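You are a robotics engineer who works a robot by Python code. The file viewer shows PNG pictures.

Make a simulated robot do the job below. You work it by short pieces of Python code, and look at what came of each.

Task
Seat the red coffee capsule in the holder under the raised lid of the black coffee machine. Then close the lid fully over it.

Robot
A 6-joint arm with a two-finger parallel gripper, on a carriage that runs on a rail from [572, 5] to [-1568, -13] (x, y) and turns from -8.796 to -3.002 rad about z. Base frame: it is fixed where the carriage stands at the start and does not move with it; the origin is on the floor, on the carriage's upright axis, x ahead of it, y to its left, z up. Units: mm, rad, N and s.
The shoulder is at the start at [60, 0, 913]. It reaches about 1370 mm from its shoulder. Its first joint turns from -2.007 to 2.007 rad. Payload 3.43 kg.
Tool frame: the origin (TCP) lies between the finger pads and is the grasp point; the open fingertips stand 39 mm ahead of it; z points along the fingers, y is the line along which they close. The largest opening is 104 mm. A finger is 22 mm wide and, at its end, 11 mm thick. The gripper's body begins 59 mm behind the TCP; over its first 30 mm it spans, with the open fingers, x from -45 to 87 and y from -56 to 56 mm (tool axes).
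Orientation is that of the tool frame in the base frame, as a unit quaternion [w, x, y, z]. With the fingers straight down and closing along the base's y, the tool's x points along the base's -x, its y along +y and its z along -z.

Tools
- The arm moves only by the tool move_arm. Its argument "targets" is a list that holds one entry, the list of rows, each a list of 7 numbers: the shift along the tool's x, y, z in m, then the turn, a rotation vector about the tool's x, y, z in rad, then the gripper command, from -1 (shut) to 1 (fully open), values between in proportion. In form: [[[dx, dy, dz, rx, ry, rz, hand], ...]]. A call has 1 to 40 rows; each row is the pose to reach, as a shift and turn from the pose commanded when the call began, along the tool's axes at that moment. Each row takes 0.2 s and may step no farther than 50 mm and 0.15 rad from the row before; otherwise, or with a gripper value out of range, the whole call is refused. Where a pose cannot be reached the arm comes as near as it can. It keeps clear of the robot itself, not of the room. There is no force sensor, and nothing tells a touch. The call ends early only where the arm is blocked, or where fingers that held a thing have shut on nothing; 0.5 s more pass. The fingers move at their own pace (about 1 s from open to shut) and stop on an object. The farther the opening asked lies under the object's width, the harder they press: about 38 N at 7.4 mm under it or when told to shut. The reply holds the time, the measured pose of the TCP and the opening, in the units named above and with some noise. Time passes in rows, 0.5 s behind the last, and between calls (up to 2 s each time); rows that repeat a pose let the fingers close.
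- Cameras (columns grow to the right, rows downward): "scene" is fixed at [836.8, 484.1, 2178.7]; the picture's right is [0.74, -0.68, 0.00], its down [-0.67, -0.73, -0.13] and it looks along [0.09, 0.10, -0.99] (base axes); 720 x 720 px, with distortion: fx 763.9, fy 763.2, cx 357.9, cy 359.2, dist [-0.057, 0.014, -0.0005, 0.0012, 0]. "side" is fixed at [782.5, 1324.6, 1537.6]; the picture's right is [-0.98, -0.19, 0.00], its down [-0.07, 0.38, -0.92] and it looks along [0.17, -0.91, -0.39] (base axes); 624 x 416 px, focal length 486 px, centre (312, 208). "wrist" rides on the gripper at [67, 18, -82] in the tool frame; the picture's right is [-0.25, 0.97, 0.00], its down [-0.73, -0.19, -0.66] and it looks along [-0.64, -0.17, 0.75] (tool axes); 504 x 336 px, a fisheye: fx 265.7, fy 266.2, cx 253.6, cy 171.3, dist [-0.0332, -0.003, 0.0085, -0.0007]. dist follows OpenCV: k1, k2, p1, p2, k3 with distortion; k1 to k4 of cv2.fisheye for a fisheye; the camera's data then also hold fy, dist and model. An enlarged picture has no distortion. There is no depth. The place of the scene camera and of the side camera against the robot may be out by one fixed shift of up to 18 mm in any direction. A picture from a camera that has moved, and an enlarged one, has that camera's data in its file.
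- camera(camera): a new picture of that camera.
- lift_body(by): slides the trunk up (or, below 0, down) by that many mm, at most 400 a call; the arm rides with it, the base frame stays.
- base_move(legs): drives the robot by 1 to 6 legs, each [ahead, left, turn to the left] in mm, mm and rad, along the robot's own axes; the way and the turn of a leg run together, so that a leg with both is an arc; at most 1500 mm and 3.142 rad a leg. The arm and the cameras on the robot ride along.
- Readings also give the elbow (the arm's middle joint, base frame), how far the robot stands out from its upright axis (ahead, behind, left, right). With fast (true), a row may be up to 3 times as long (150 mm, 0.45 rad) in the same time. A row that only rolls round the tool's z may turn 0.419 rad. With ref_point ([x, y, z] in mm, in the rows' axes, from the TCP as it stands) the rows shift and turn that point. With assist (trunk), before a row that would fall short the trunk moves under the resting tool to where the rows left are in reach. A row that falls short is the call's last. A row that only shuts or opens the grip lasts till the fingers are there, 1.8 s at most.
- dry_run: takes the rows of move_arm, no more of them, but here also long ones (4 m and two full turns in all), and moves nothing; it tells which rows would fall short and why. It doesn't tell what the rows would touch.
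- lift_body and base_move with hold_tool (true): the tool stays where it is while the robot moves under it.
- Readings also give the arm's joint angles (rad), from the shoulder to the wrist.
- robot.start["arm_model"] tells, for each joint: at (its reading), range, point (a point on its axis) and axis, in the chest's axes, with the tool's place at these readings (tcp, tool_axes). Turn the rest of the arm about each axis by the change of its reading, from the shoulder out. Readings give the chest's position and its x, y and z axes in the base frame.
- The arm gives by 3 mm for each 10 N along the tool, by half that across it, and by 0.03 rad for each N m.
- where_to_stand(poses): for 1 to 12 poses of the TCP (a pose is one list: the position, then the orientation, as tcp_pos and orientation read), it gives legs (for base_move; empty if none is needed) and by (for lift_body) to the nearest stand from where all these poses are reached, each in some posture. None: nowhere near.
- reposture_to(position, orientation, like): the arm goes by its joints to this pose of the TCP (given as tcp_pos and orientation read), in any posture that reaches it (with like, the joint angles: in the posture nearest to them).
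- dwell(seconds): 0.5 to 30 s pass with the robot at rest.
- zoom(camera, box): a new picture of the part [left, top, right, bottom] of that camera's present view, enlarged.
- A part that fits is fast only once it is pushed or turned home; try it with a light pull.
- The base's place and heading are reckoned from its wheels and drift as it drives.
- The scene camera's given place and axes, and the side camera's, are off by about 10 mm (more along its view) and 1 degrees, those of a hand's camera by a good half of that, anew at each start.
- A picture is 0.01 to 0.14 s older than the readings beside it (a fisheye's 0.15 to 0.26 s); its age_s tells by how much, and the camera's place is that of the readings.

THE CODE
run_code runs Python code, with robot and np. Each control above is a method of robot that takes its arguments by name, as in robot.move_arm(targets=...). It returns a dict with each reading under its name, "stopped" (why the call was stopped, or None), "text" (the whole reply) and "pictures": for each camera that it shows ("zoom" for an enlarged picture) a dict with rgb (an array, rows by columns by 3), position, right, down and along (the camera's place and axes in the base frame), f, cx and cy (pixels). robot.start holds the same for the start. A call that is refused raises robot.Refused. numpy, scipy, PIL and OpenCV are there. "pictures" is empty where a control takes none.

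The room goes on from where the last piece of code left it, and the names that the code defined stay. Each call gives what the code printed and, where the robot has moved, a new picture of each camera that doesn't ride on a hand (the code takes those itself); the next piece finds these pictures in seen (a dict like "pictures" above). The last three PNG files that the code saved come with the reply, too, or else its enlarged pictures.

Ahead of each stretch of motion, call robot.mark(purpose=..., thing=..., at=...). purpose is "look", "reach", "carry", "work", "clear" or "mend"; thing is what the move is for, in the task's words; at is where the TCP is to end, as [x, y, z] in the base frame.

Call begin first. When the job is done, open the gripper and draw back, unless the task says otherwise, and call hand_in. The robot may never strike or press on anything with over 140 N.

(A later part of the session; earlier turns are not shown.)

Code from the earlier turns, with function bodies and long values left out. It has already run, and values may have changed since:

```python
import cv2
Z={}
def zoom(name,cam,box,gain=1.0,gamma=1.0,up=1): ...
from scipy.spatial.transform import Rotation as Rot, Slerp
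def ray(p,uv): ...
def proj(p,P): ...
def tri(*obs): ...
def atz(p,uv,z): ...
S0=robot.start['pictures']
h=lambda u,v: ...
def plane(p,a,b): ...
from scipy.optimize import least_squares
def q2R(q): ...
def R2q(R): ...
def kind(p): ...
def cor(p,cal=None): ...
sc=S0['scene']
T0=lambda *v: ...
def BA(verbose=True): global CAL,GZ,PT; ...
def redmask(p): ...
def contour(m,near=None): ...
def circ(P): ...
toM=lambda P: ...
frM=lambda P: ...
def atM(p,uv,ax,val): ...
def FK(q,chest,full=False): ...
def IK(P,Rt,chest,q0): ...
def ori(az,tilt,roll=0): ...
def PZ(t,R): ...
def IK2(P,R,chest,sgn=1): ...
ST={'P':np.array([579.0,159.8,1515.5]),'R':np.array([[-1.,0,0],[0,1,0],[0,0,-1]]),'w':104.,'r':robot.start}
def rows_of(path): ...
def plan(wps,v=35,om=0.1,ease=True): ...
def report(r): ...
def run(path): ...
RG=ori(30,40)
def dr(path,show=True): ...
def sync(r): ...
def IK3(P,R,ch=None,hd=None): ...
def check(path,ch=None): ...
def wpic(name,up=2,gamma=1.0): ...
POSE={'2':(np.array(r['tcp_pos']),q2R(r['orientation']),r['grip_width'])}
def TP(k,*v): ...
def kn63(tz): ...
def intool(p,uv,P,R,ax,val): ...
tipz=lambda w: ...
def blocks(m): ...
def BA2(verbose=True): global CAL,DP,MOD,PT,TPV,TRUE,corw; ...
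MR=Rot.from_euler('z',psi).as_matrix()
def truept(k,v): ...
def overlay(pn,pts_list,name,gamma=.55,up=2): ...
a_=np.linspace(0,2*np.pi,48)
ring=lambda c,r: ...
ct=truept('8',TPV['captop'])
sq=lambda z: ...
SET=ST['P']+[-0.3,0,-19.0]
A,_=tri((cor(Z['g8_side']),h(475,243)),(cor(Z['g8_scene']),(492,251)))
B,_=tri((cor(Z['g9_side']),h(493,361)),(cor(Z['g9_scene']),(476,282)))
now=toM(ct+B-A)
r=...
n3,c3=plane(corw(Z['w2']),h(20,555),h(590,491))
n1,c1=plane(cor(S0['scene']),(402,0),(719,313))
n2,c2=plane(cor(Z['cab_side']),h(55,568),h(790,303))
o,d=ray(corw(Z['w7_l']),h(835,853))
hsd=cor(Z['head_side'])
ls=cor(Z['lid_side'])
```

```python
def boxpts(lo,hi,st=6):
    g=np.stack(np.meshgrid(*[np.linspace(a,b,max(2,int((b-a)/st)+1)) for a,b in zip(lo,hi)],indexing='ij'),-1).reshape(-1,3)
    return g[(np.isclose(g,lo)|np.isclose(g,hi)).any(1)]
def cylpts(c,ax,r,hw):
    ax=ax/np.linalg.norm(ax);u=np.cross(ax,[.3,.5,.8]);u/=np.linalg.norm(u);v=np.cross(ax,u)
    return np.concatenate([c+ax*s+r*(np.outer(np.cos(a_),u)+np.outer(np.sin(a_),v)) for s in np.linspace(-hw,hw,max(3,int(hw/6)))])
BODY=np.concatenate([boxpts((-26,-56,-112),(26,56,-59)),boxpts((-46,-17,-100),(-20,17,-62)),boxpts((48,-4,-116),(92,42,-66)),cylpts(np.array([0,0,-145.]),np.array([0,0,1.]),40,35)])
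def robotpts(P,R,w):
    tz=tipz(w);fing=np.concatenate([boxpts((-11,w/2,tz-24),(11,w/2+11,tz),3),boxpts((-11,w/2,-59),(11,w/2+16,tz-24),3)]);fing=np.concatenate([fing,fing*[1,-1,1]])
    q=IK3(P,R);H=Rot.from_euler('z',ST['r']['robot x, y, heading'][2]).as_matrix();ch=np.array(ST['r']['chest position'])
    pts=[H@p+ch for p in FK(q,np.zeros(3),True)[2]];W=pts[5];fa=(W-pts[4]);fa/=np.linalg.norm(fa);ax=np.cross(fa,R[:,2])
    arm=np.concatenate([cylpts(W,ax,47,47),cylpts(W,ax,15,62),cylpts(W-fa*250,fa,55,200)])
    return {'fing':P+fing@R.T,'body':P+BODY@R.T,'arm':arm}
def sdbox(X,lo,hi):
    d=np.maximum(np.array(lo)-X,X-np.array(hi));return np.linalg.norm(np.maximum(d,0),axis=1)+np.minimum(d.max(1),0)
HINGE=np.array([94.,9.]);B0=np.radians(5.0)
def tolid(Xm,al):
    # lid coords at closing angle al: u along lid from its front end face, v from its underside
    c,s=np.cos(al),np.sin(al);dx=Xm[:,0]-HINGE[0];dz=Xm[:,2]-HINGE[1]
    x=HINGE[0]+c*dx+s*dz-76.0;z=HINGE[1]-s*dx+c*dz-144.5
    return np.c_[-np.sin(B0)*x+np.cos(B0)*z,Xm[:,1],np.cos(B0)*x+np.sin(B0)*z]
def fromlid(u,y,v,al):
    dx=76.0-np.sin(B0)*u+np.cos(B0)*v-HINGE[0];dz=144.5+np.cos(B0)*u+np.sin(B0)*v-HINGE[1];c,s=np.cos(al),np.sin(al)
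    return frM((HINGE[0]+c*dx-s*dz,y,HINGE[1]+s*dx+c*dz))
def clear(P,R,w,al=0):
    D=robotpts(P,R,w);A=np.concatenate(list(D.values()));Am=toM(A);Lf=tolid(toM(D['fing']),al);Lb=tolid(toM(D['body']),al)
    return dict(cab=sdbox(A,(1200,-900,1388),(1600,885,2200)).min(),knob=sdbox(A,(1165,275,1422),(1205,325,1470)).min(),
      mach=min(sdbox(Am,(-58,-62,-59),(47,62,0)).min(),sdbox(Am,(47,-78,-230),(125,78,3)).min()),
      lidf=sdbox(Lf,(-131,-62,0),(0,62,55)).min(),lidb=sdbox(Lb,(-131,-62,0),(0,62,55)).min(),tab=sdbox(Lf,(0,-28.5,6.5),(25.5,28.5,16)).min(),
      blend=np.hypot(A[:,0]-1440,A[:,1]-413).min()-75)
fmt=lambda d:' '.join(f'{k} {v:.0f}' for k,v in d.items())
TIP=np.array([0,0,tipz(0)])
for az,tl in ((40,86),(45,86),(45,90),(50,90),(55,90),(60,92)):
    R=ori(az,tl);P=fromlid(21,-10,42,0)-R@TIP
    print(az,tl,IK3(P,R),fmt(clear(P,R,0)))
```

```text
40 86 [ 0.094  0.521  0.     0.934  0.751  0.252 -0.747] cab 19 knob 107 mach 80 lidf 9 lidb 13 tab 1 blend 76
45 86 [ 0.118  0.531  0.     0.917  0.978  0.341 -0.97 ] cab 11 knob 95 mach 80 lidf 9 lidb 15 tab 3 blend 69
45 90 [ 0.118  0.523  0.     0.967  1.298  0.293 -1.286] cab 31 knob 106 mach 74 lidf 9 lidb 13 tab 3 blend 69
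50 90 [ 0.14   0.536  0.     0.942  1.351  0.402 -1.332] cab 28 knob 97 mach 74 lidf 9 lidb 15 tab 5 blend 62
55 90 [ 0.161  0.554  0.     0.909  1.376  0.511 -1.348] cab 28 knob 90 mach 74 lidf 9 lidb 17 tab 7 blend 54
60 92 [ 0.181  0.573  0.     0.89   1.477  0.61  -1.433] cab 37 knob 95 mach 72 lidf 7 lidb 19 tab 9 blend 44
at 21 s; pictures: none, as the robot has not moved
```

```python
def tw(tip,az,tl,w=0):
    R=ori(az,tl);return (np.array(tip)-R@TIP-np.array([.9,1.0,-.8]),R,w)
wps=[(ST['P']+[0,-3,28],ori(31,44),50),tw(frM((16,-24,95)),40,64),tw(frM((55,-50,156)),48,86),tw(frM((96,-50,170)),50,90),tw(fromlid(21,-32,46,0),50,90),tw(fromlid(21,-8,46,0),50,90)]
path=plan(wps,v=25,om=.09);path=[(P,R,50. if i<2 else 0.) for i,(P,R,w) in enumerate(path)]
check(path);ok=True
for i,(P,R,w) in enumerate(path):
    c=clear(P+[.9,1,-.8],R,max(0,min(50,50-15*(i-4))));print(i,toM(P+R@TIP).round(),fmt(c));ok&=min(c.values())>(2 if i<2 else 4.5)
t=dr(path)
if ok and 'every' in t:
    robot.mark(purpose='reach',thing='lid of the black coffee machine',at=path[-1][0].tolist())
    r=run(path);POSE['11']=(np.array(r['tcp_pos']),q2R(r['orientation']),r['grip_width'])
    wpic('w11',gamma=.7);zoom('g11_side','side',[10,125,280,305],up=2,gamma=.6);zoom('g11_scene','scene',[430,100,550,220],gamma=.6)
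```

```text
rows 16 min [-0.072  0.404  0.     0.745 -0.123  0.297 -1.494] max [0.16  0.601 0.    1.164 1.494 1.086 0.182] step [0.033 0.045 0.    0.079 0.362 0.13  0.36 ]
0 [-2. -1. 28.] cab 37 knob 210 mach 11 lidf 49 lidb 49 tab 94 blend 194
1 [-1. -2. 45.] cab 34 knob 204 mach 28 lidf 46 lidb 48 tab 86 blend 192
2 [ 2. -5. 60.] cab 39 knob 195 mach 42 lidf 42 lidb 46 tab 78 blend 189
3 [  5. -10.  71.] cab 45 knob 185 mach 52 lidf 38 lidb 43 tab 70 blend 184
4 [  9. -16.  81.] cab 52 knob 174 mach 61 lidf 33 lidb 42 tab 62 blend 177
5 [ 14. -23.  91.] cab 58 knob 159 mach 68 lidf 35 lidb 44 tab 58 blend 170
6 [ 18. -29. 103.] cab 65 knob 145 mach 73 lidf 37 lidb 49 tab 54 blend 163
7 [ 25. -35. 117.] cab 66 knob 134 mach 78 lidf 38 lidb 56 tab 47 blend 155
8 [ 33. -40. 131.] cab 60 knob 135 mach 83 lidf 32 lidb 63 tab 40 blend 145
9 [ 43. -46. 145.] cab 56 knob 124 mach 88 lidf 22 lidb 67 tab 33 blend 133
10 [ 54. -51. 156.] cab 51 knob 101 mach 89 lidf 11 lidb 69 tab 28 blend 120
11 [ 75. -55. 167.] cab 43 knob 87 mach 89 lidf 9 lidb 66 tab 25 blend 97
12 [100. -49. 171.] cab 34 knob 83 mach 85 lidf 11 lidb 55 tab 17 blend 72
13 [119. -34. 170.] cab 28 knob 84 mach 78 lidf 9 lidb 36 tab 18 blend 54
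14 [122. -19. 170.] cab 28 knob 91 mach 75 lidf 9 lidb 21 tab 14 blend 55
15 [120.  -9. 170.] cab 28 knob 97 mach 74 lidf 9 lidb 12 tab 8 blend 59
every row is in reach
stopped None t 25.0 tcp [1342.8, 591.7, 1295.0] w 0.0 err [ 0.276 -0.31  -2.066] [-0.002 -0.001  0.004] q [0.145, 0.541, 0.0, 0.932, 1.346, 0.408, -1.321] chest [402.2, 2.5, 637.7]
g11_side 1123.0 698.0 191.8 (416, 624, 3)
g11_scene 4502.7 -423.7 1542.5 (720, 720, 3)
at 25 s; pictures: scene, side, w11.png, g11_side.png, g11_scene.png
```

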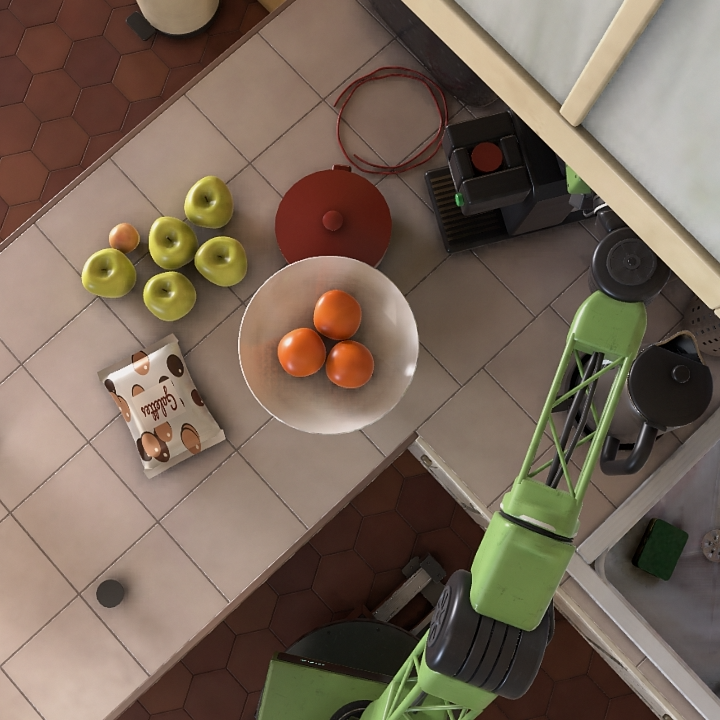

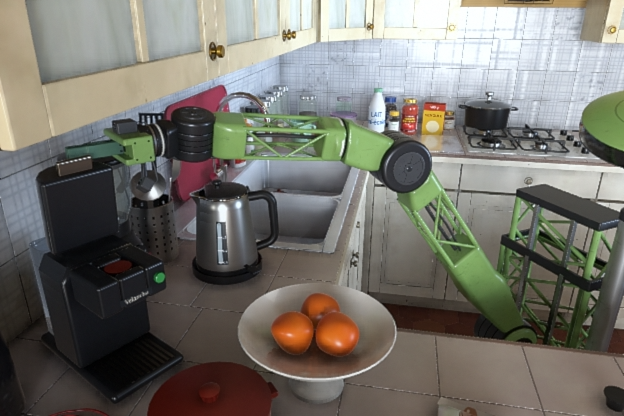

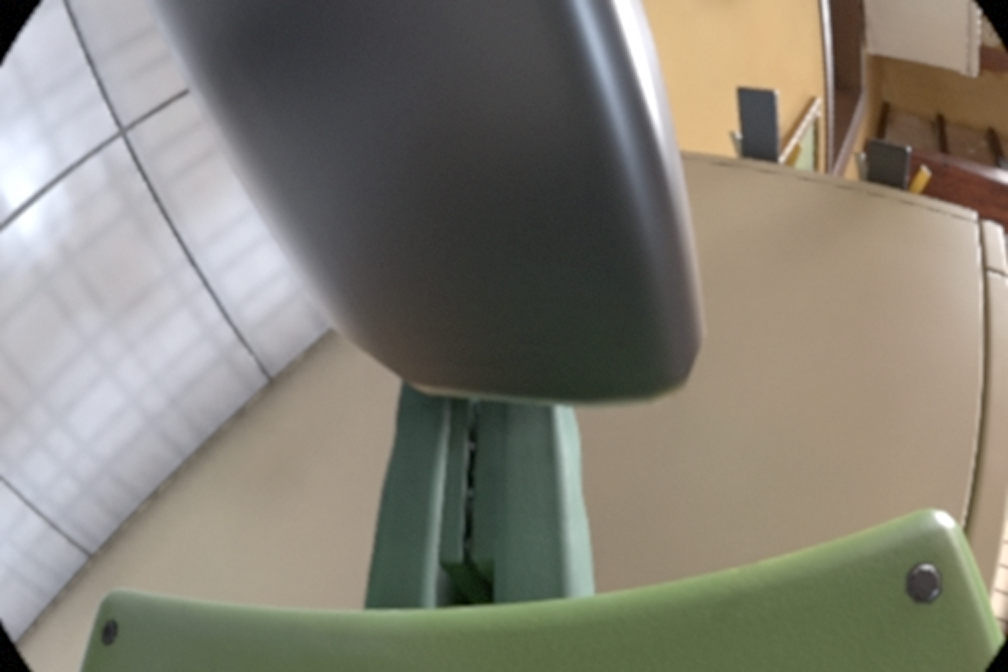

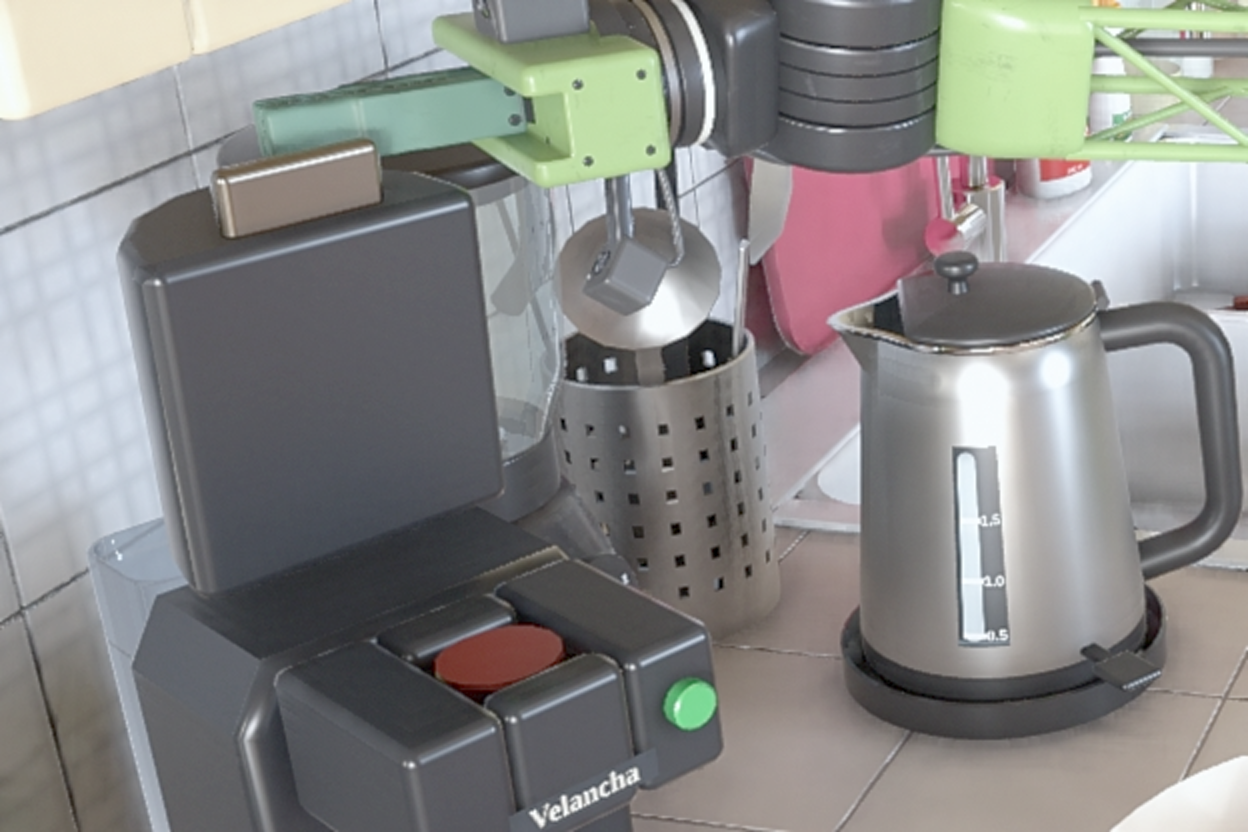

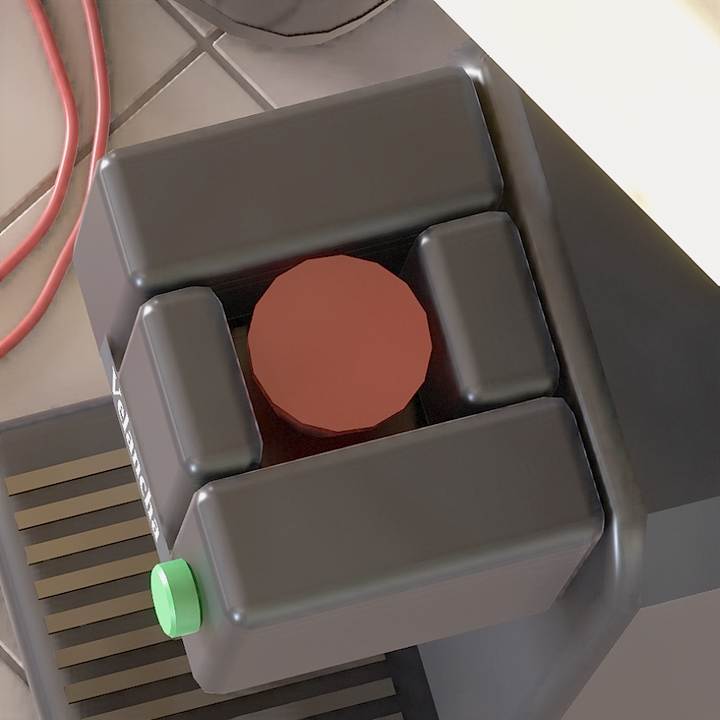

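```python
X,e=tri((cor(Z['g11_side']),h(499,656)),(cor(Z['g11_scene']),(340,343)));print('capsule top',toM(X),e)
P,R,_=POSE['11'];print('tip',intool(Z['g11_side'],h(259,107),P+[.5,1.2,0],R,1,10))
from scipy.optimize import brentq
FING=np.concatenate([boxpts((-11,-11,TIP[2]-24),(11,11,TIP[2]),1.5),boxpts((-11,-16,-59),(11,16,TIP[2]-24),1.5)])
def touch(al,az,tl,u=20,y=-8,gap=0.):
    R=ori(az,tl)
    f=lambda v:sdbox(tolid(toM(fromlid(u,y,v,al)-R@TIP+FING@R.T),al),(0,-28.5,-30),(25.5,28.5,16)).min()-gap
    v=brentq(f,10,70);return tw(fromlid(u,y,v,al),az,tl)
als=np.radians([0,3,7,12,17,22,27,31,34,35])
path=[touch(a,50+2*a/als[-1],90-7*(a/als[-1])**2,u=20.5,y=-10) for a in als]
check(path);ok=True
for a,(P,R,w) in zip(als,path):
    c=clear(P+[.9,1,-.8],R,0,a);print(round(np.degrees(a)),toM(P+R@TIP).round(),fmt(c));c.pop('tab');ok&=min(c.values())>3
if ok and 'every' in dr(path):
    robot.mark(purpose='work',thing='lid of the black coffee machine',at=touch(np.radians(85),52,60)[0].tolist())
    r=run(path);POSE['12']=(np.array(r['tcp_pos']),q2R(r['orientation']),r['grip_width'])
    wpic('w12',gamma=.7);zoom('g12_side','side',[20,145,245,295],up=2,gamma=.6);zoom('g12_scene','scene',[430,80,610,260],gamma=.6)
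```

```text
capsule top [-2.608  0.603 -2.502] [0.1, 0.1]
tip [-15.645  10.     18.974]
rows 10 min [ 0.043  0.44   0.     0.969  1.136  0.36  -1.375] max [ 0.131  0.522  0.     1.101  1.387  0.391 -1.151] step [0.013 0.013 0.    0.021 0.056 0.007 0.051]
0 [106. -11. 169.] cab 30 knob 101 mach 73 lidf 9 lidb 17 tab 0 blend 72
3 [ 98. -11. 169.] cab 31 knob 103 mach 73 lidf 8 lidb 17 tab 0 blend 79
7 [ 87. -11. 169.] cab 33 knob 105 mach 74 lidf 8 lidb 18 tab -0 blend 89
12 [ 74. -11. 168.] cab 35 knob 108 mach 74 lidf 7 lidb 19 tab -0 blend 102
17 [ 60. -11. 166.] cab 36 knob 113 mach 74 lidf 6 lidb 21 tab 0 blend 115
22 [ 47. -11. 162.] cab 38 knob 119 mach 73 lidf 6 lidb 23 tab 0 blend 128
27 [ 34. -11. 157.] cab 44 knob 127 mach 75 lidf 6 lidb 25 tab 0 blend 140
31 [ 23. -11. 153.] cab 51 knob 133 mach 74 lidf 5 lidb 26 tab 0 blend 150
34 [ 16. -11. 149.] cab 54 knob 137 mach 72 lidf 5 lidb 27 tab 0 blend 157
35 [ 13. -11. 147.] cab 55 knob 139 mach 72 lidf 5 lidb 27 tab 0 blend 160
every row is in reach
stopped None t 27.4 tcp [1247.9, 639.3, 1273.9] w 0.0 err [ 0.434  0.2   -1.956] [-0.004 -0.005  0.005] q [0.047, 0.44, 0.0, 1.107, 1.173, 0.36, -1.183] chest [402.2, 2.5, 637.7]
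g12_side 1347.6 809.8 174.7 (416, 624, 3)
g12_scene 2999.7 -282.4 1110.4 (720, 720, 3)
at 27 s; pictures: scene, side, w12.png, g12_side.png, g12_scene.png
```

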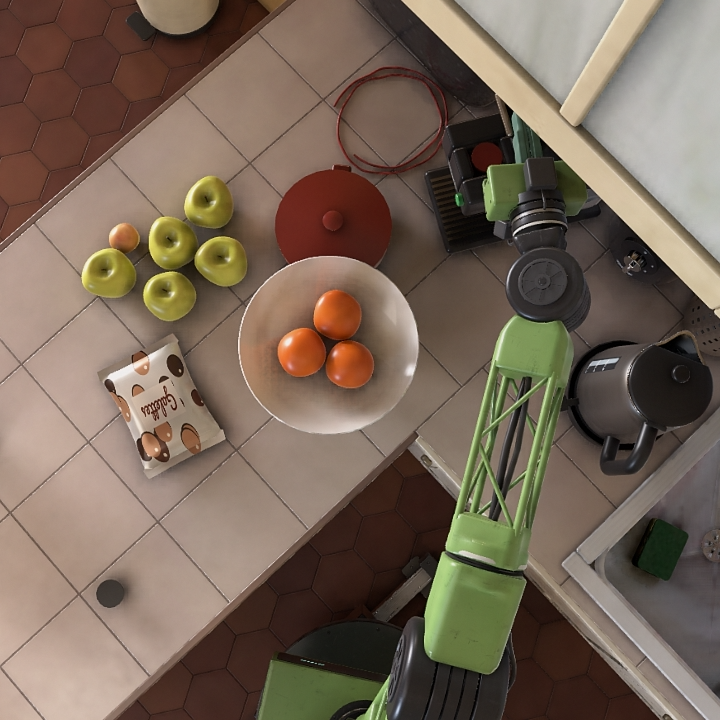

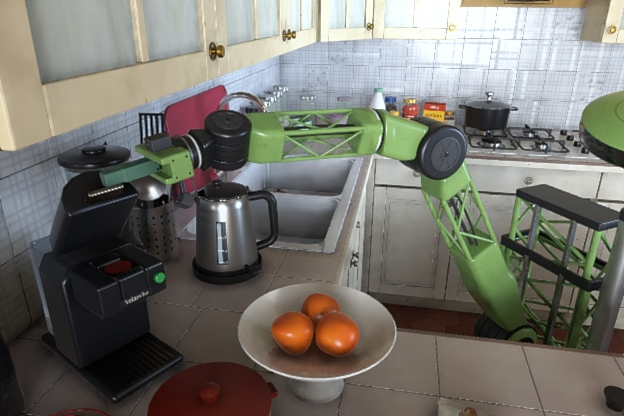

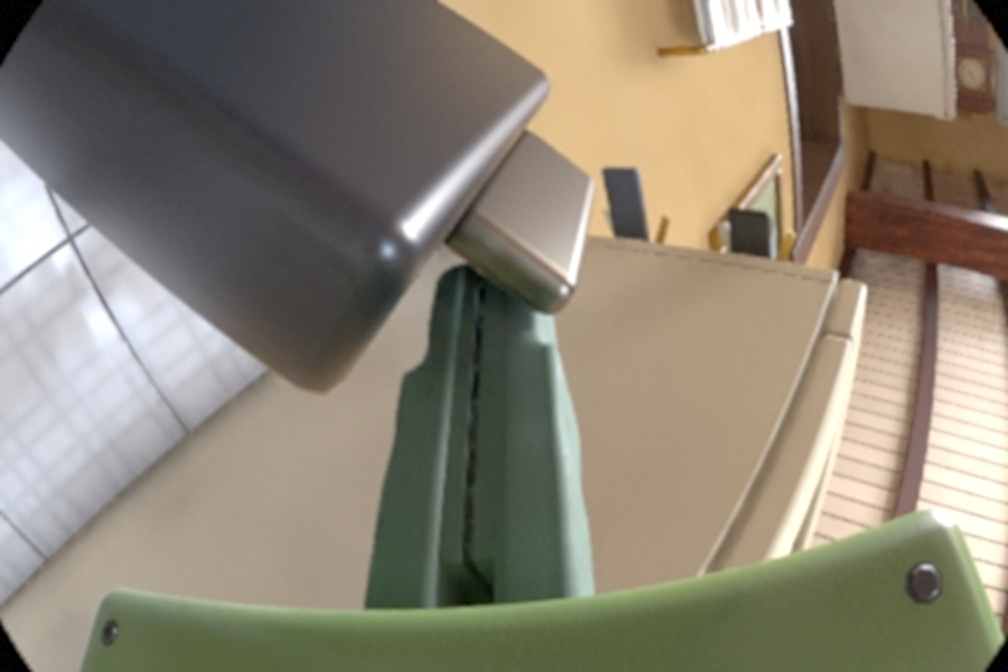

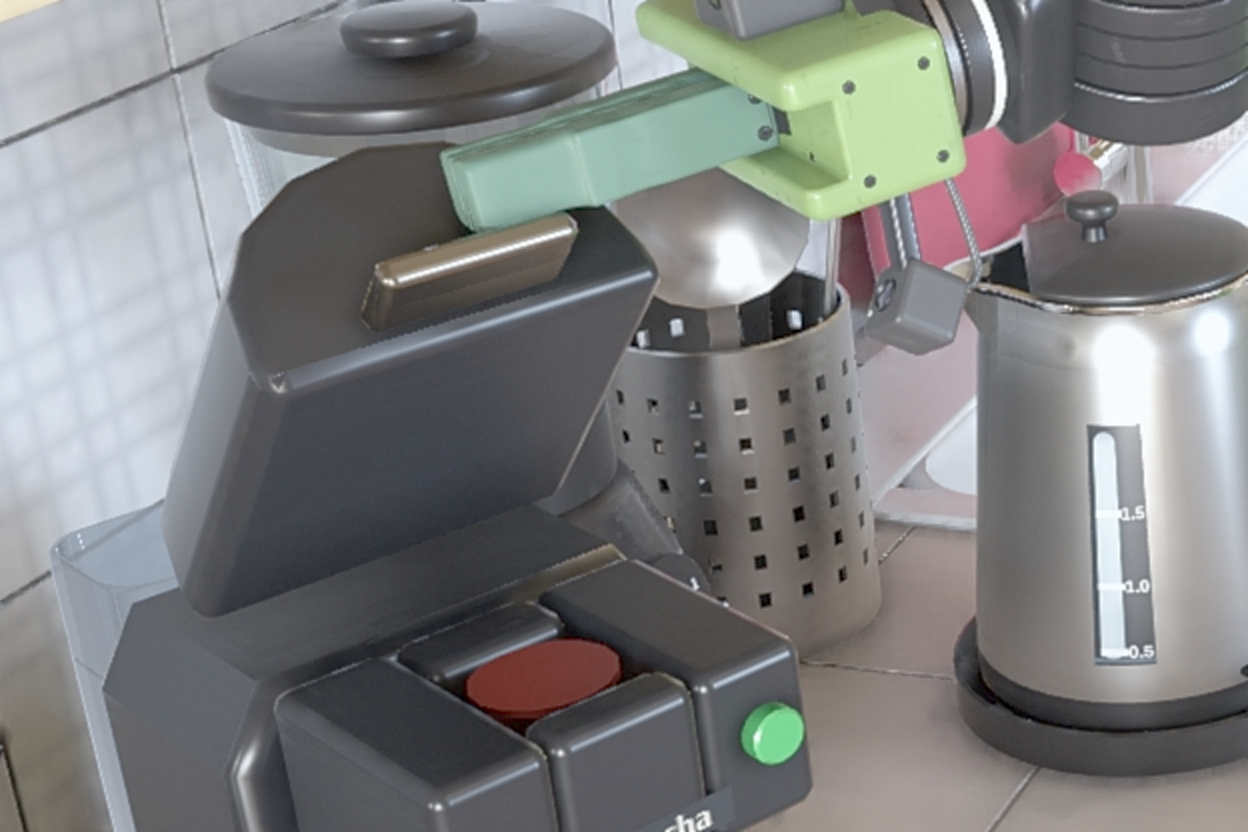

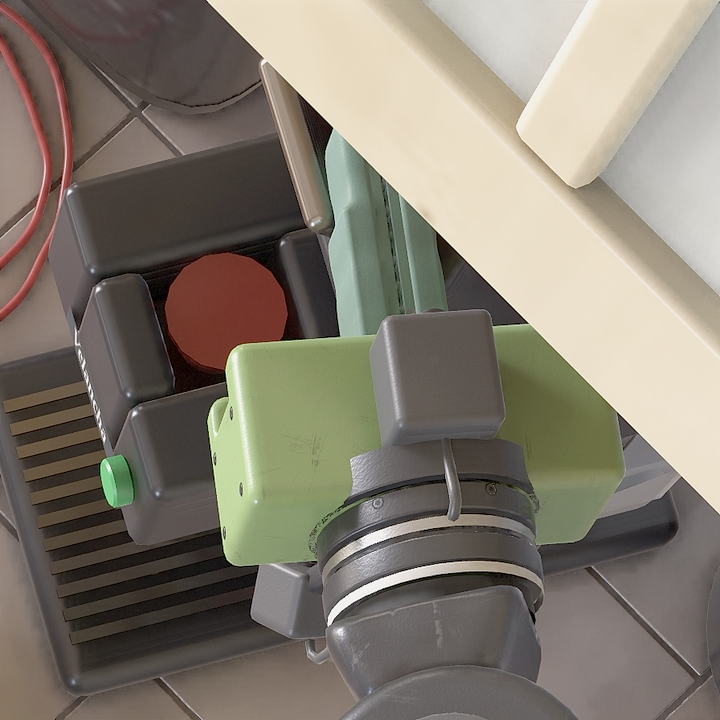

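```python
g=cor(Z['g12_side']);ls=cor(Z['lid_side'])
A=np.array([atM(ls,h(214,327),1,58.6),atM(ls,h(285,758),1,58.6),atM(ls,h(308,187),1,27.6),atM(ls,h(520,137),1,-27.6),atM(ls,h(647,210),1,-58.6)])[:,[0,2]]
B=np.array([atM(g,h(281,387),1,58.6),atM(g,h(213,609),1,58.6),atM(g,h(387,279),1,27.6),atM(g,h(574,226),1,-27.6),atM(g,h(651,273),1,-58.6)])[:,[0,2]]
print(A,B)
for a,b in((h(574,223),(314,224)),(h(386,274),(265,62))): X,e=tri((g,a),(cor(Z['g12_scene']),b));print(toM(X),e)
def f(x):
    c,s=np.cos(x[2]),np.sin(x[2]);return ((A-x[:2])@np.array([[c,s],[-s,c]])+x[:2]-B).ravel()
s=least_squares(f,[94,9,.6]);print(s.x[:2],np.degrees(s.x[2]),s.fun.round(1))
```

```text
[[ 78.066 140.692]
 [ 93.053  14.758]
 [ 82.793 168.541]
 [ 80.385 169.484]
 [ 78.747 141.801]] [[  1.55  112.23 ]
 [ 78.414  17.142]
 [ -5.404 136.489]
 [ -9.342 137.547]
 [  5.49  109.986]]
[ -7.521 -28.376 137.972] [0.4, 0.4]
[ -6.815  27.53  137.996] [0.8, 0.8]
[91.623 -6.605] 31.47816074660986 [ 1.6 -0.3  3.3 -4.8 -2.   1.7 -0.6  0.2 -2.3  3.3]
at 27 s; pictures: none, as the robot has not moved
```

```python
def lean(p,a,b):
    n,_=plane(p,a,b);n=n@MR;d=np.cross(n,[0,1,0]);d*=np.sign(d[2]-d[0]);return round(float(np.degrees(np.arctan2(-d[0],d[2]))),1)
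w12=cor(Z['w12']);w11=cor(Z['w11'])
print('now',lean(g,h(648,300),h(562,480)),lean(w12,h(440,1),h(538,67)),lean(w12,h(1,137),h(290,381)),lean(g,h(226,300),h(165,505)))
print('open',lean(ls,h(660,230),h(698,600)),lean(ls,h(164,305),h(236,695)),lean(corw(Z['w7_l']),h(711,90),h(821,590)),lean(w11,h(152,1),h(325,318)),lean(w11,h(641,2),h(705,320)))
zoom('w12_l','wrist',[0,0,320,215],up=2,gamma=.6)
zoom('g12_l','side',[30,165,180,265],up=2,gamma=.5);
```

```text
now 39.9 39.5 39.5 40.1
open 5.7 5.2 4.9 3.9 4.4
w12_l 205.7 440.9 440.9 (504, 504, 3)
g12_l 2021.3 1173.1 178.9 (416, 624, 3)
at 27 s; pictures: w12_l.png, g12_l.png
```

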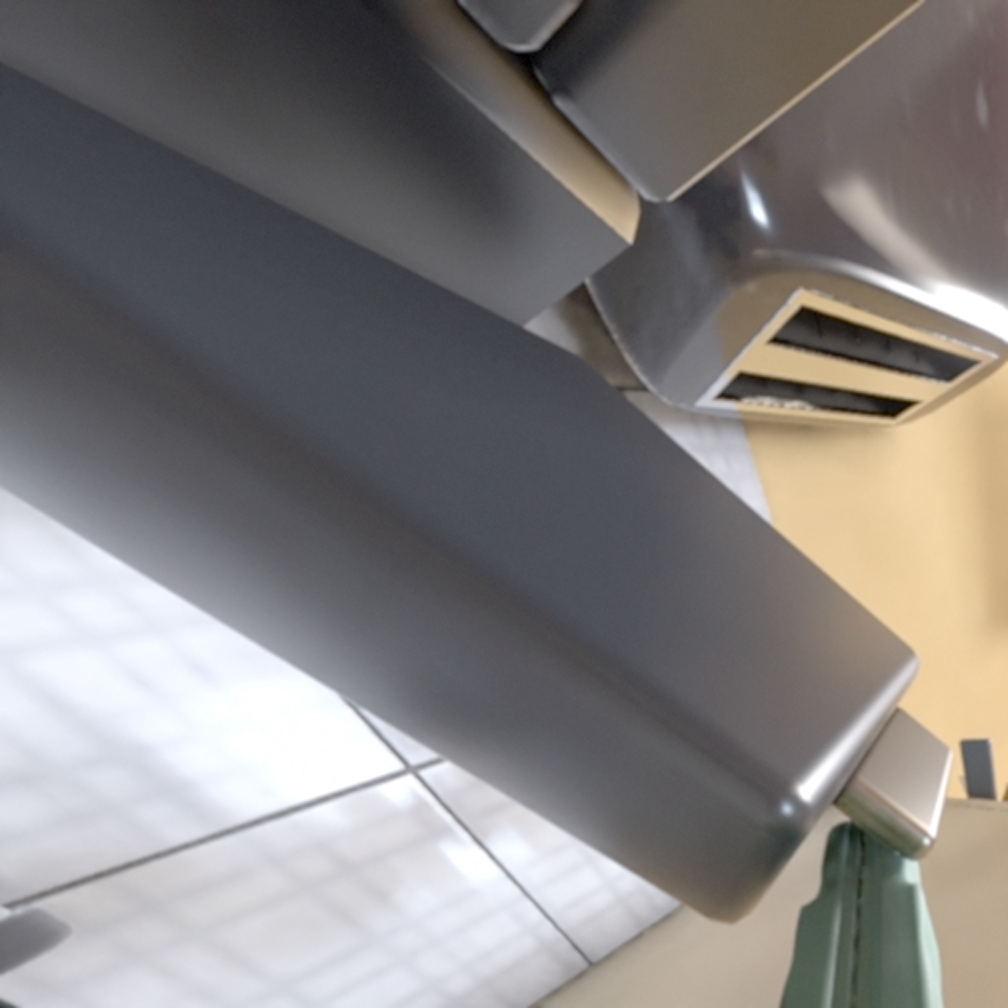

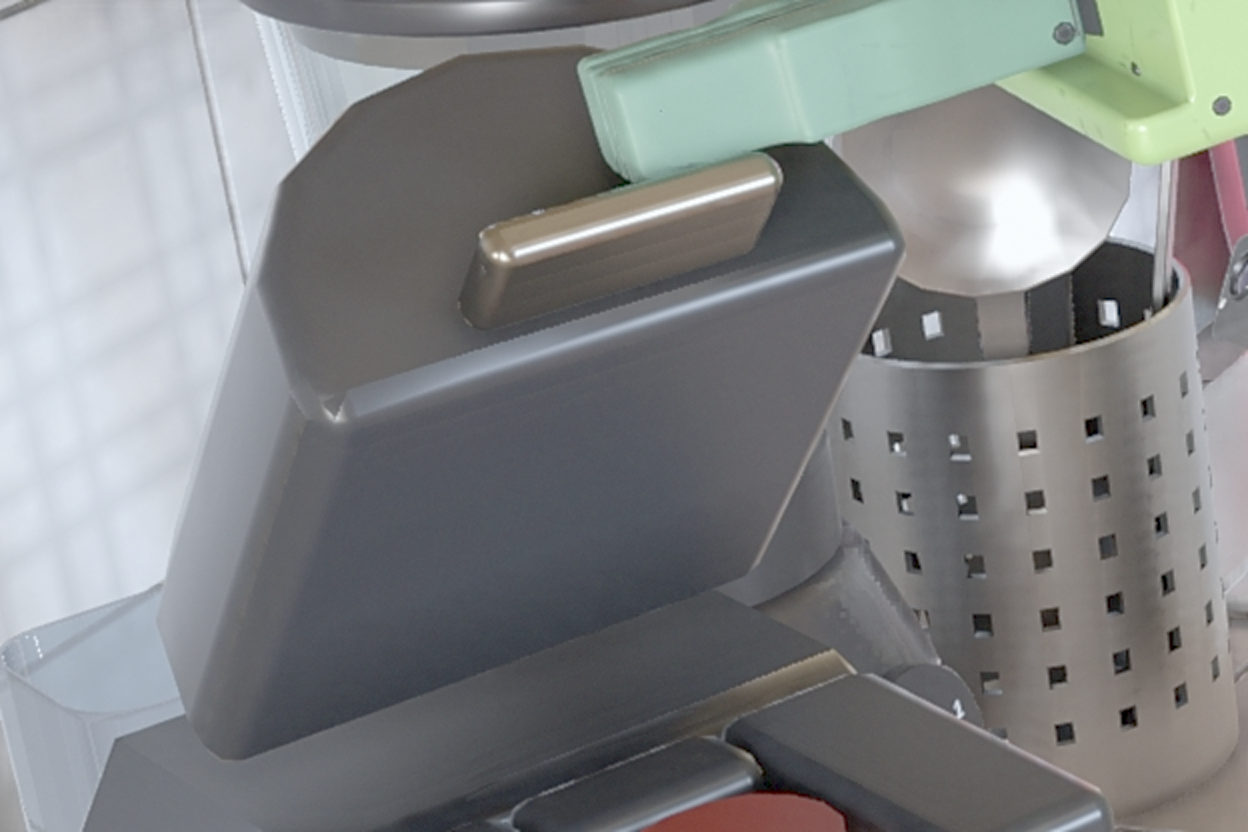

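```python
HINGE=np.array([91.,7.5])
als=np.radians([37,41,46,52,58,64,70,75,79,82,84,85])
path=[]
for a in als:
    s=(np.degrees(a)-35)/50
    path.append(touch(a,52-5*s,83-23*s,u=20.8-3.3*s**3,y=-10+11*s))
check(path);ok=True
for a,(P,R,w) in zip(als,path):
    c=clear(P+[.9,1,-.8],R,0,a);print(round(np.degrees(a)),toM(P+R@TIP).round(),fmt(c));c.pop('tab');ok&=min(c.values())>3
print(toM(fromlid(0,0,0,als[-1])),toM(fromlid(25,0,16,als[-1])))
if ok and 'every' in dr(path):
    robot.mark(purpose='work',thing='lid of the black coffee machine',at=path[-1][0].tolist())
    r=run(path);POSE['13']=(np.array(r['tcp_pos']),q2R(r['orientation']),r['grip_width'])
    wpic('w13',gamma=.6);zoom('g13_side','side',[35,205,200,315],up=2,gamma=.5);zoom('g13_scene','scene',[410,80,610,280],gamma=.6)
```

```text
rows 12 min [-0.082  0.417  0.     1.104  0.214  0.356 -1.092] max [ 0.034  0.436  0.     1.174  1.075  0.498 -0.248] step [0.018 0.006 0.    0.012 0.142 0.024 0.138]
37 [  6. -11. 146.] cab 55 knob 142 mach 72 lidf 6 lidb 27 tab 0 blend 167
41 [ -3. -10. 139.] cab 59 knob 150 mach 70 lidf 6 lidb 28 tab 0 blend 177
46 [-15.  -9. 130.] cab 65 knob 160 mach 67 lidf 6 lidb 27 tab 0 blend 189
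52 [-27.  -8. 118.] cab 75 knob 172 mach 64 lidf 6 lidb 26 tab -0 blend 202
58 [-38.  -6. 104.] cab 86 knob 181 mach 60 lidf 7 lidb 24 tab 0 blend 214
64 [-48.  -5.  89.] cab 99 knob 191 mach 57 lidf 7 lidb 21 tab 0 blend 224
70 [-55.  -4.  73.] cab 111 knob 201 mach 56 lidf 8 lidb 19 tab 0 blend 232
75 [-60.  -3.  59.] cab 118 knob 210 mach 48 lidf 8 lidb 16 tab 0 blend 237
79 [-62.  -2.  48.] cab 121 knob 217 mach 37 lidf 8 lidb 14 tab 0 blend 240
82 [-64.  -1.  39.] cab 122 knob 222 mach 29 lidf 7 lidb 13 tab 0 blend 242
84 [-64.  -1.  34.] cab 123 knob 225 mach 23 lidf 6 lidb 12 tab 0 blend 243
85 [-65.  -0.  31.] cab 124 knob 226 mach 20 lidf 5 lidb 11 tab 0 blend 243
[-46.786   0.      4.497] [-71.786   0.     20.497]
every row is in reach
stopped None t 30.1 tcp [1183.7, 687.5, 1165.6] w 0.0 err [-0.194  0.609  0.4  ] [-0.001 -0.004  0.001] q [-0.08, 0.435, 0.0, 1.175, 0.222, 0.494, -0.253] chest [402.2, 2.4, 637.8]
g13_side 1837.6 1047.6 11.3 (416, 624, 3)
g13_scene 2702.7 -183.3 1000.4 (720, 720, 3)
at 30 s; pictures: scene, side, w13.png, g13_side.png, g13_scene.png
```

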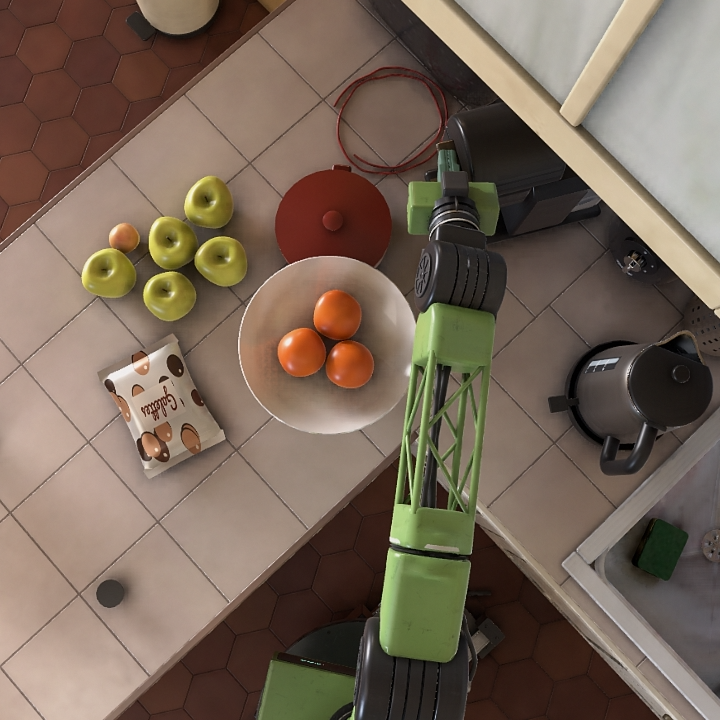

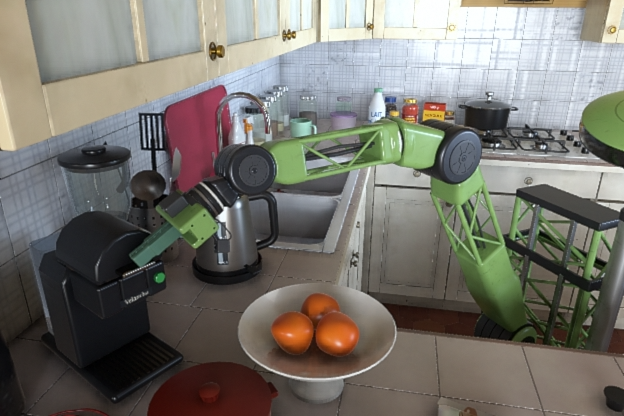

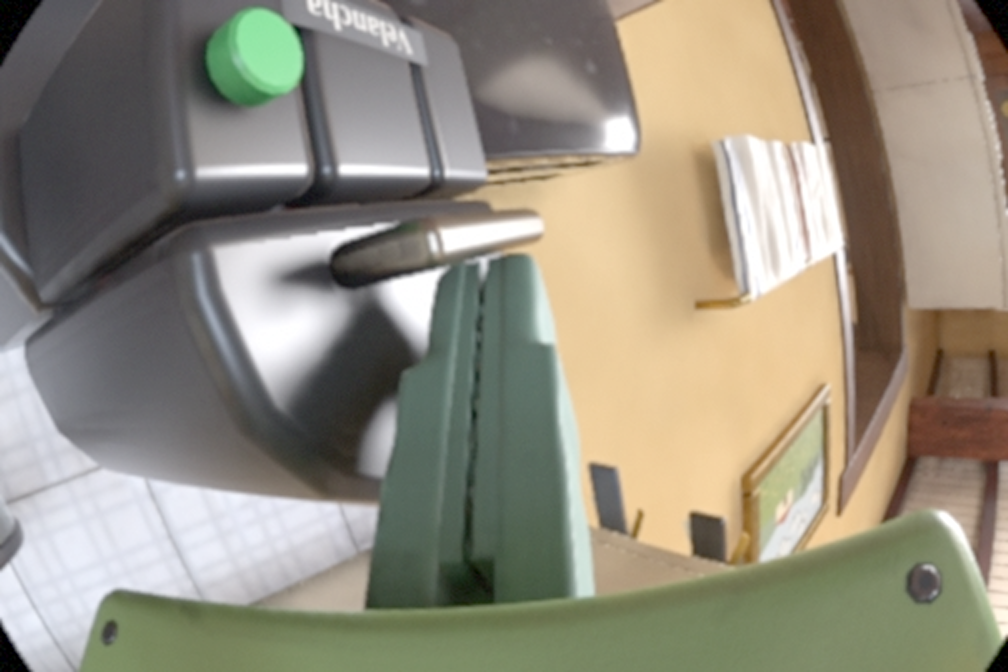

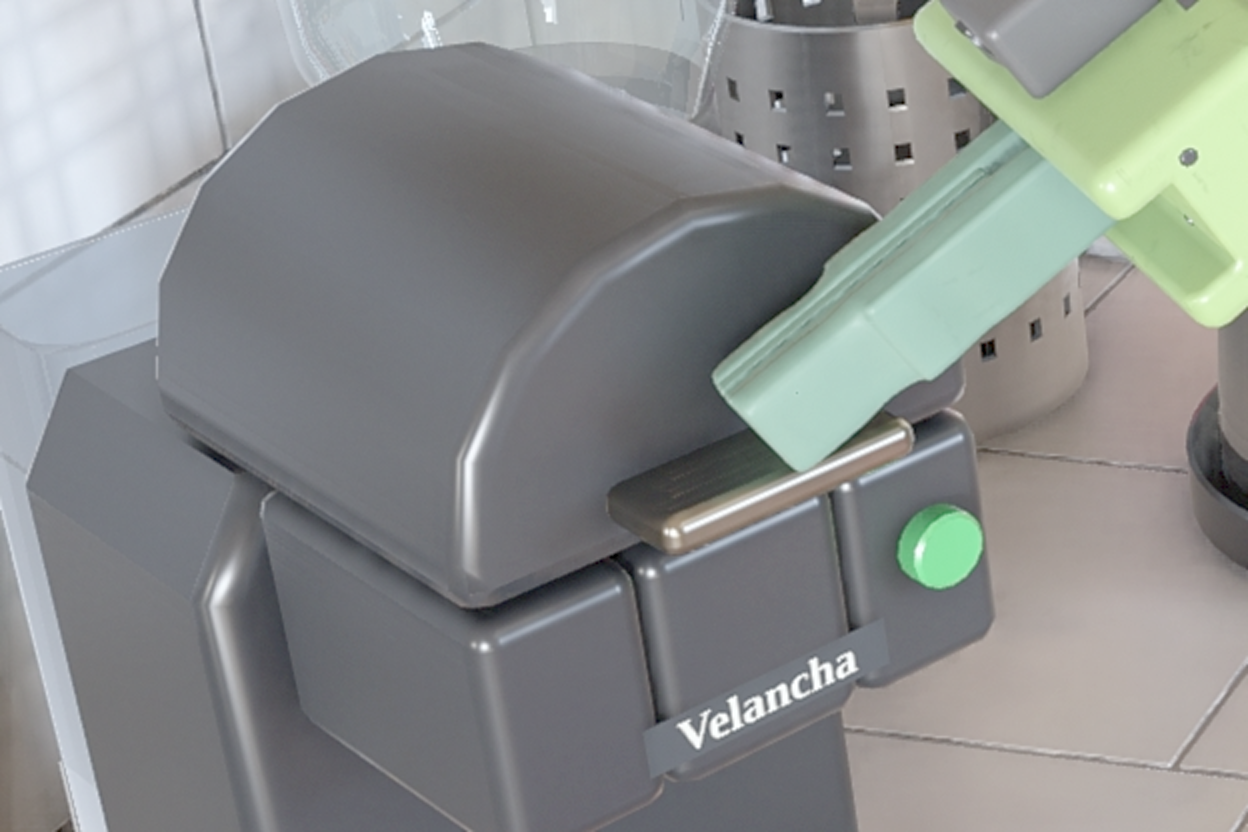

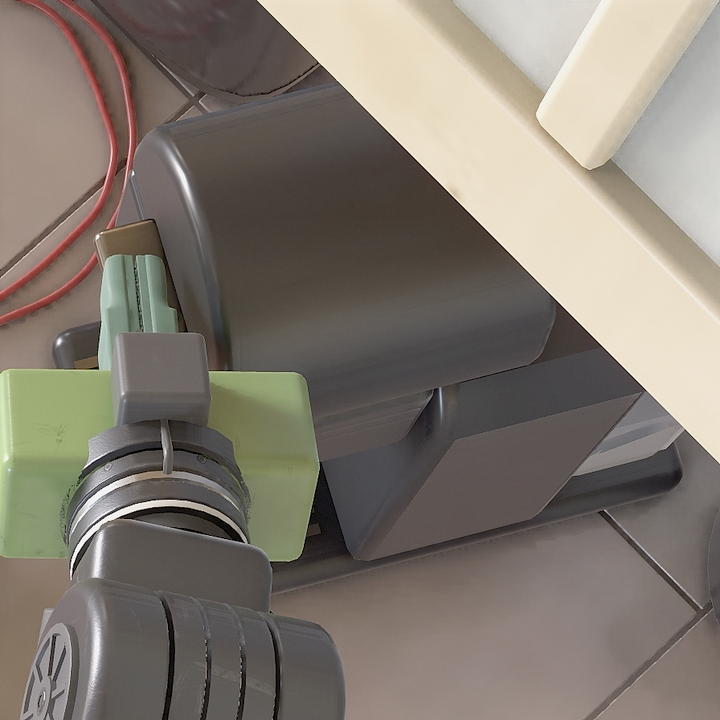

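```python
g=cor(Z['g13_side']);w13=cor(Z['w13'])
print(lean(g,h(180,427),h(455,602)),lean(g,h(570,69),h(860,202)),lean(w13,h(110,470),h(340,499)),lean(cor(Z['g13_scene']),(175,121),(335,83)))
X,e=tri((g,h(672,530)),(cor(Z['g13_scene']),(99,236)),(w13,h(540,228)));print('tab corner',toM(X),e)
zoom('w13_l','wrist',[10,70,290,200],up=2,gamma=.55)
zoom('g13_l','side',[55,245,159,314],up=2,gamma=.45);
```

```text
89.8 89.7 90.2 88.3
tab corner [-68.772  27.618  17.434] [1.1, 1.3, 1.3]
w13_l 304.0 459.5 322.4 (504, 504, 3)
g13_l 2915.4 1542.0 -221.0 (416, 624, 3)
at 30 s; pictures: w13_l.png, g13_l.png
```

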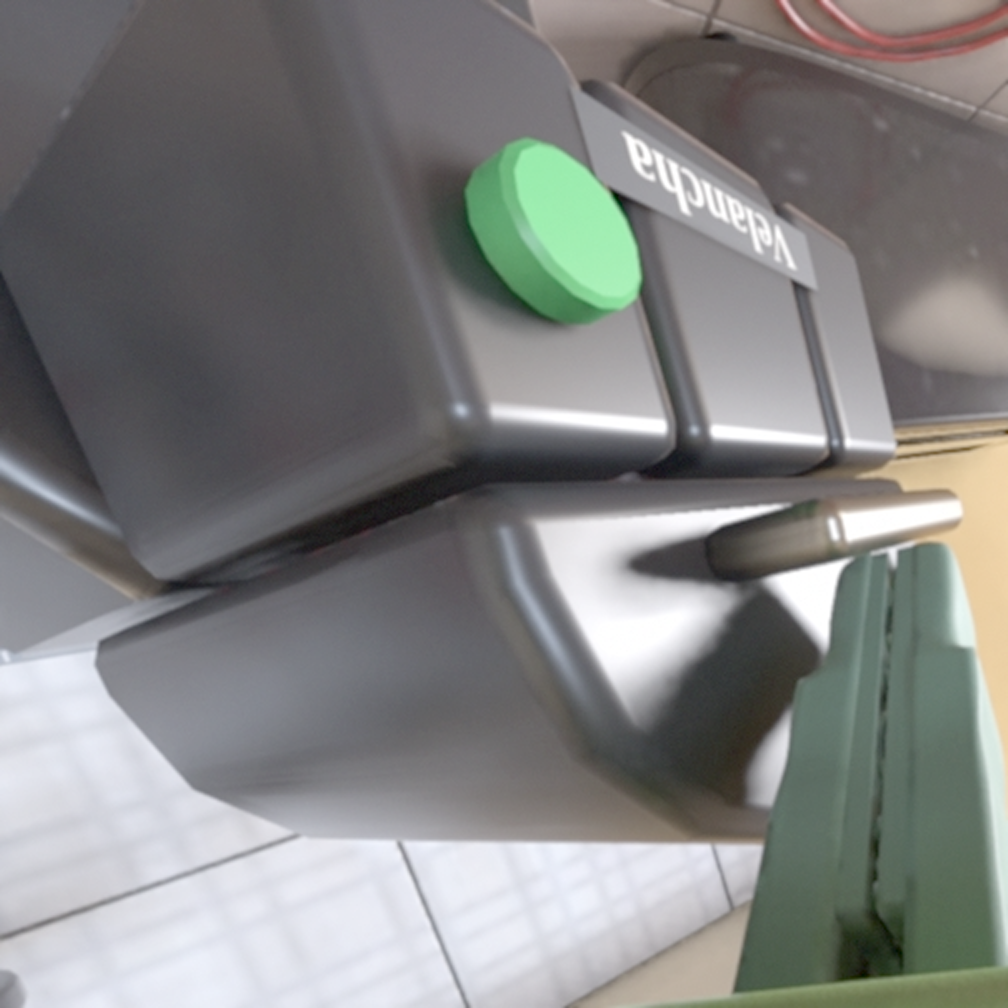

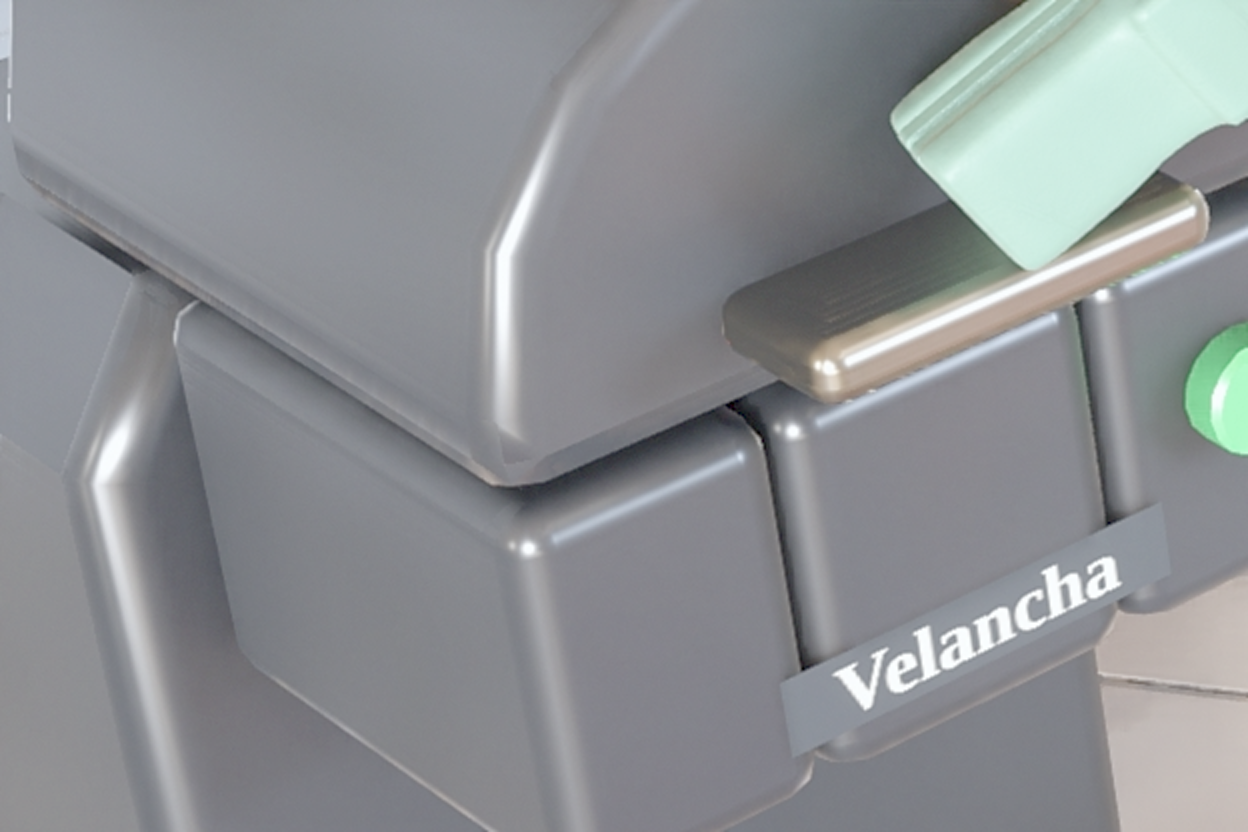

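```python
print('base front',toM(atz(cor(sc),h(850,350),908)),toM(atz(cor(sc),h(893,500),908)))
PR=ST['P']+[0,0,-5.]
robot.mark(purpose='work',thing='lid of the black coffee machine',at=PR.tolist())
r=run([(ST['P']+[0,0,-2.5],ST['R'],0),(PR,ST['R'],0)])
zoom('w14_l','wrist',[10,70,290,200],up=2,gamma=.55)
zoom('g14_l','side',[55,245,159,314],up=2,gamma=.45)
def shift(a,b,box):
    x0,y0,x1,y1=box;f=lambda n:cv2.cvtColor(Z[n]['rgb'],cv2.COLOR_RGB2GRAY).astype(np.float32)[y0:y1,x0:x1]
    return np.round(cv2.phaseCorrelate(f(a),f(b),cv2.createHanningWindow((x1-x0,y1-y0),cv2.CV_32F))[0],2)
print('tab',shift('g13_l','g14_l',(350,140,470,220)),'label',shift('g13_l','g14_l',(390,260,590,390)))
```

```text
base front [ -54.658   71.586 -218.836] [ -54.689  -64.35  -218.836]
stopped None t 30.6 tcp [1183.6, 687.4, 1165.4] w 0.0 err [-0.294  0.509  5.2  ] [-0.002 -0.015  0.001] q [-0.08, 0.433, 0.0, 1.183, 0.229, 0.478, -0.262] chest [402.1, 2.3, 637.9]
w14_l 304.0 459.5 322.4 (504, 504, 3)
g14_l 2915.4 1542.0 -221.0 (416, 624, 3)
tab [-0.03  0.01] label [0.04 0.5 ]
at 31 s; pictures: scene, side, w14_l.png, g14_l.png
```

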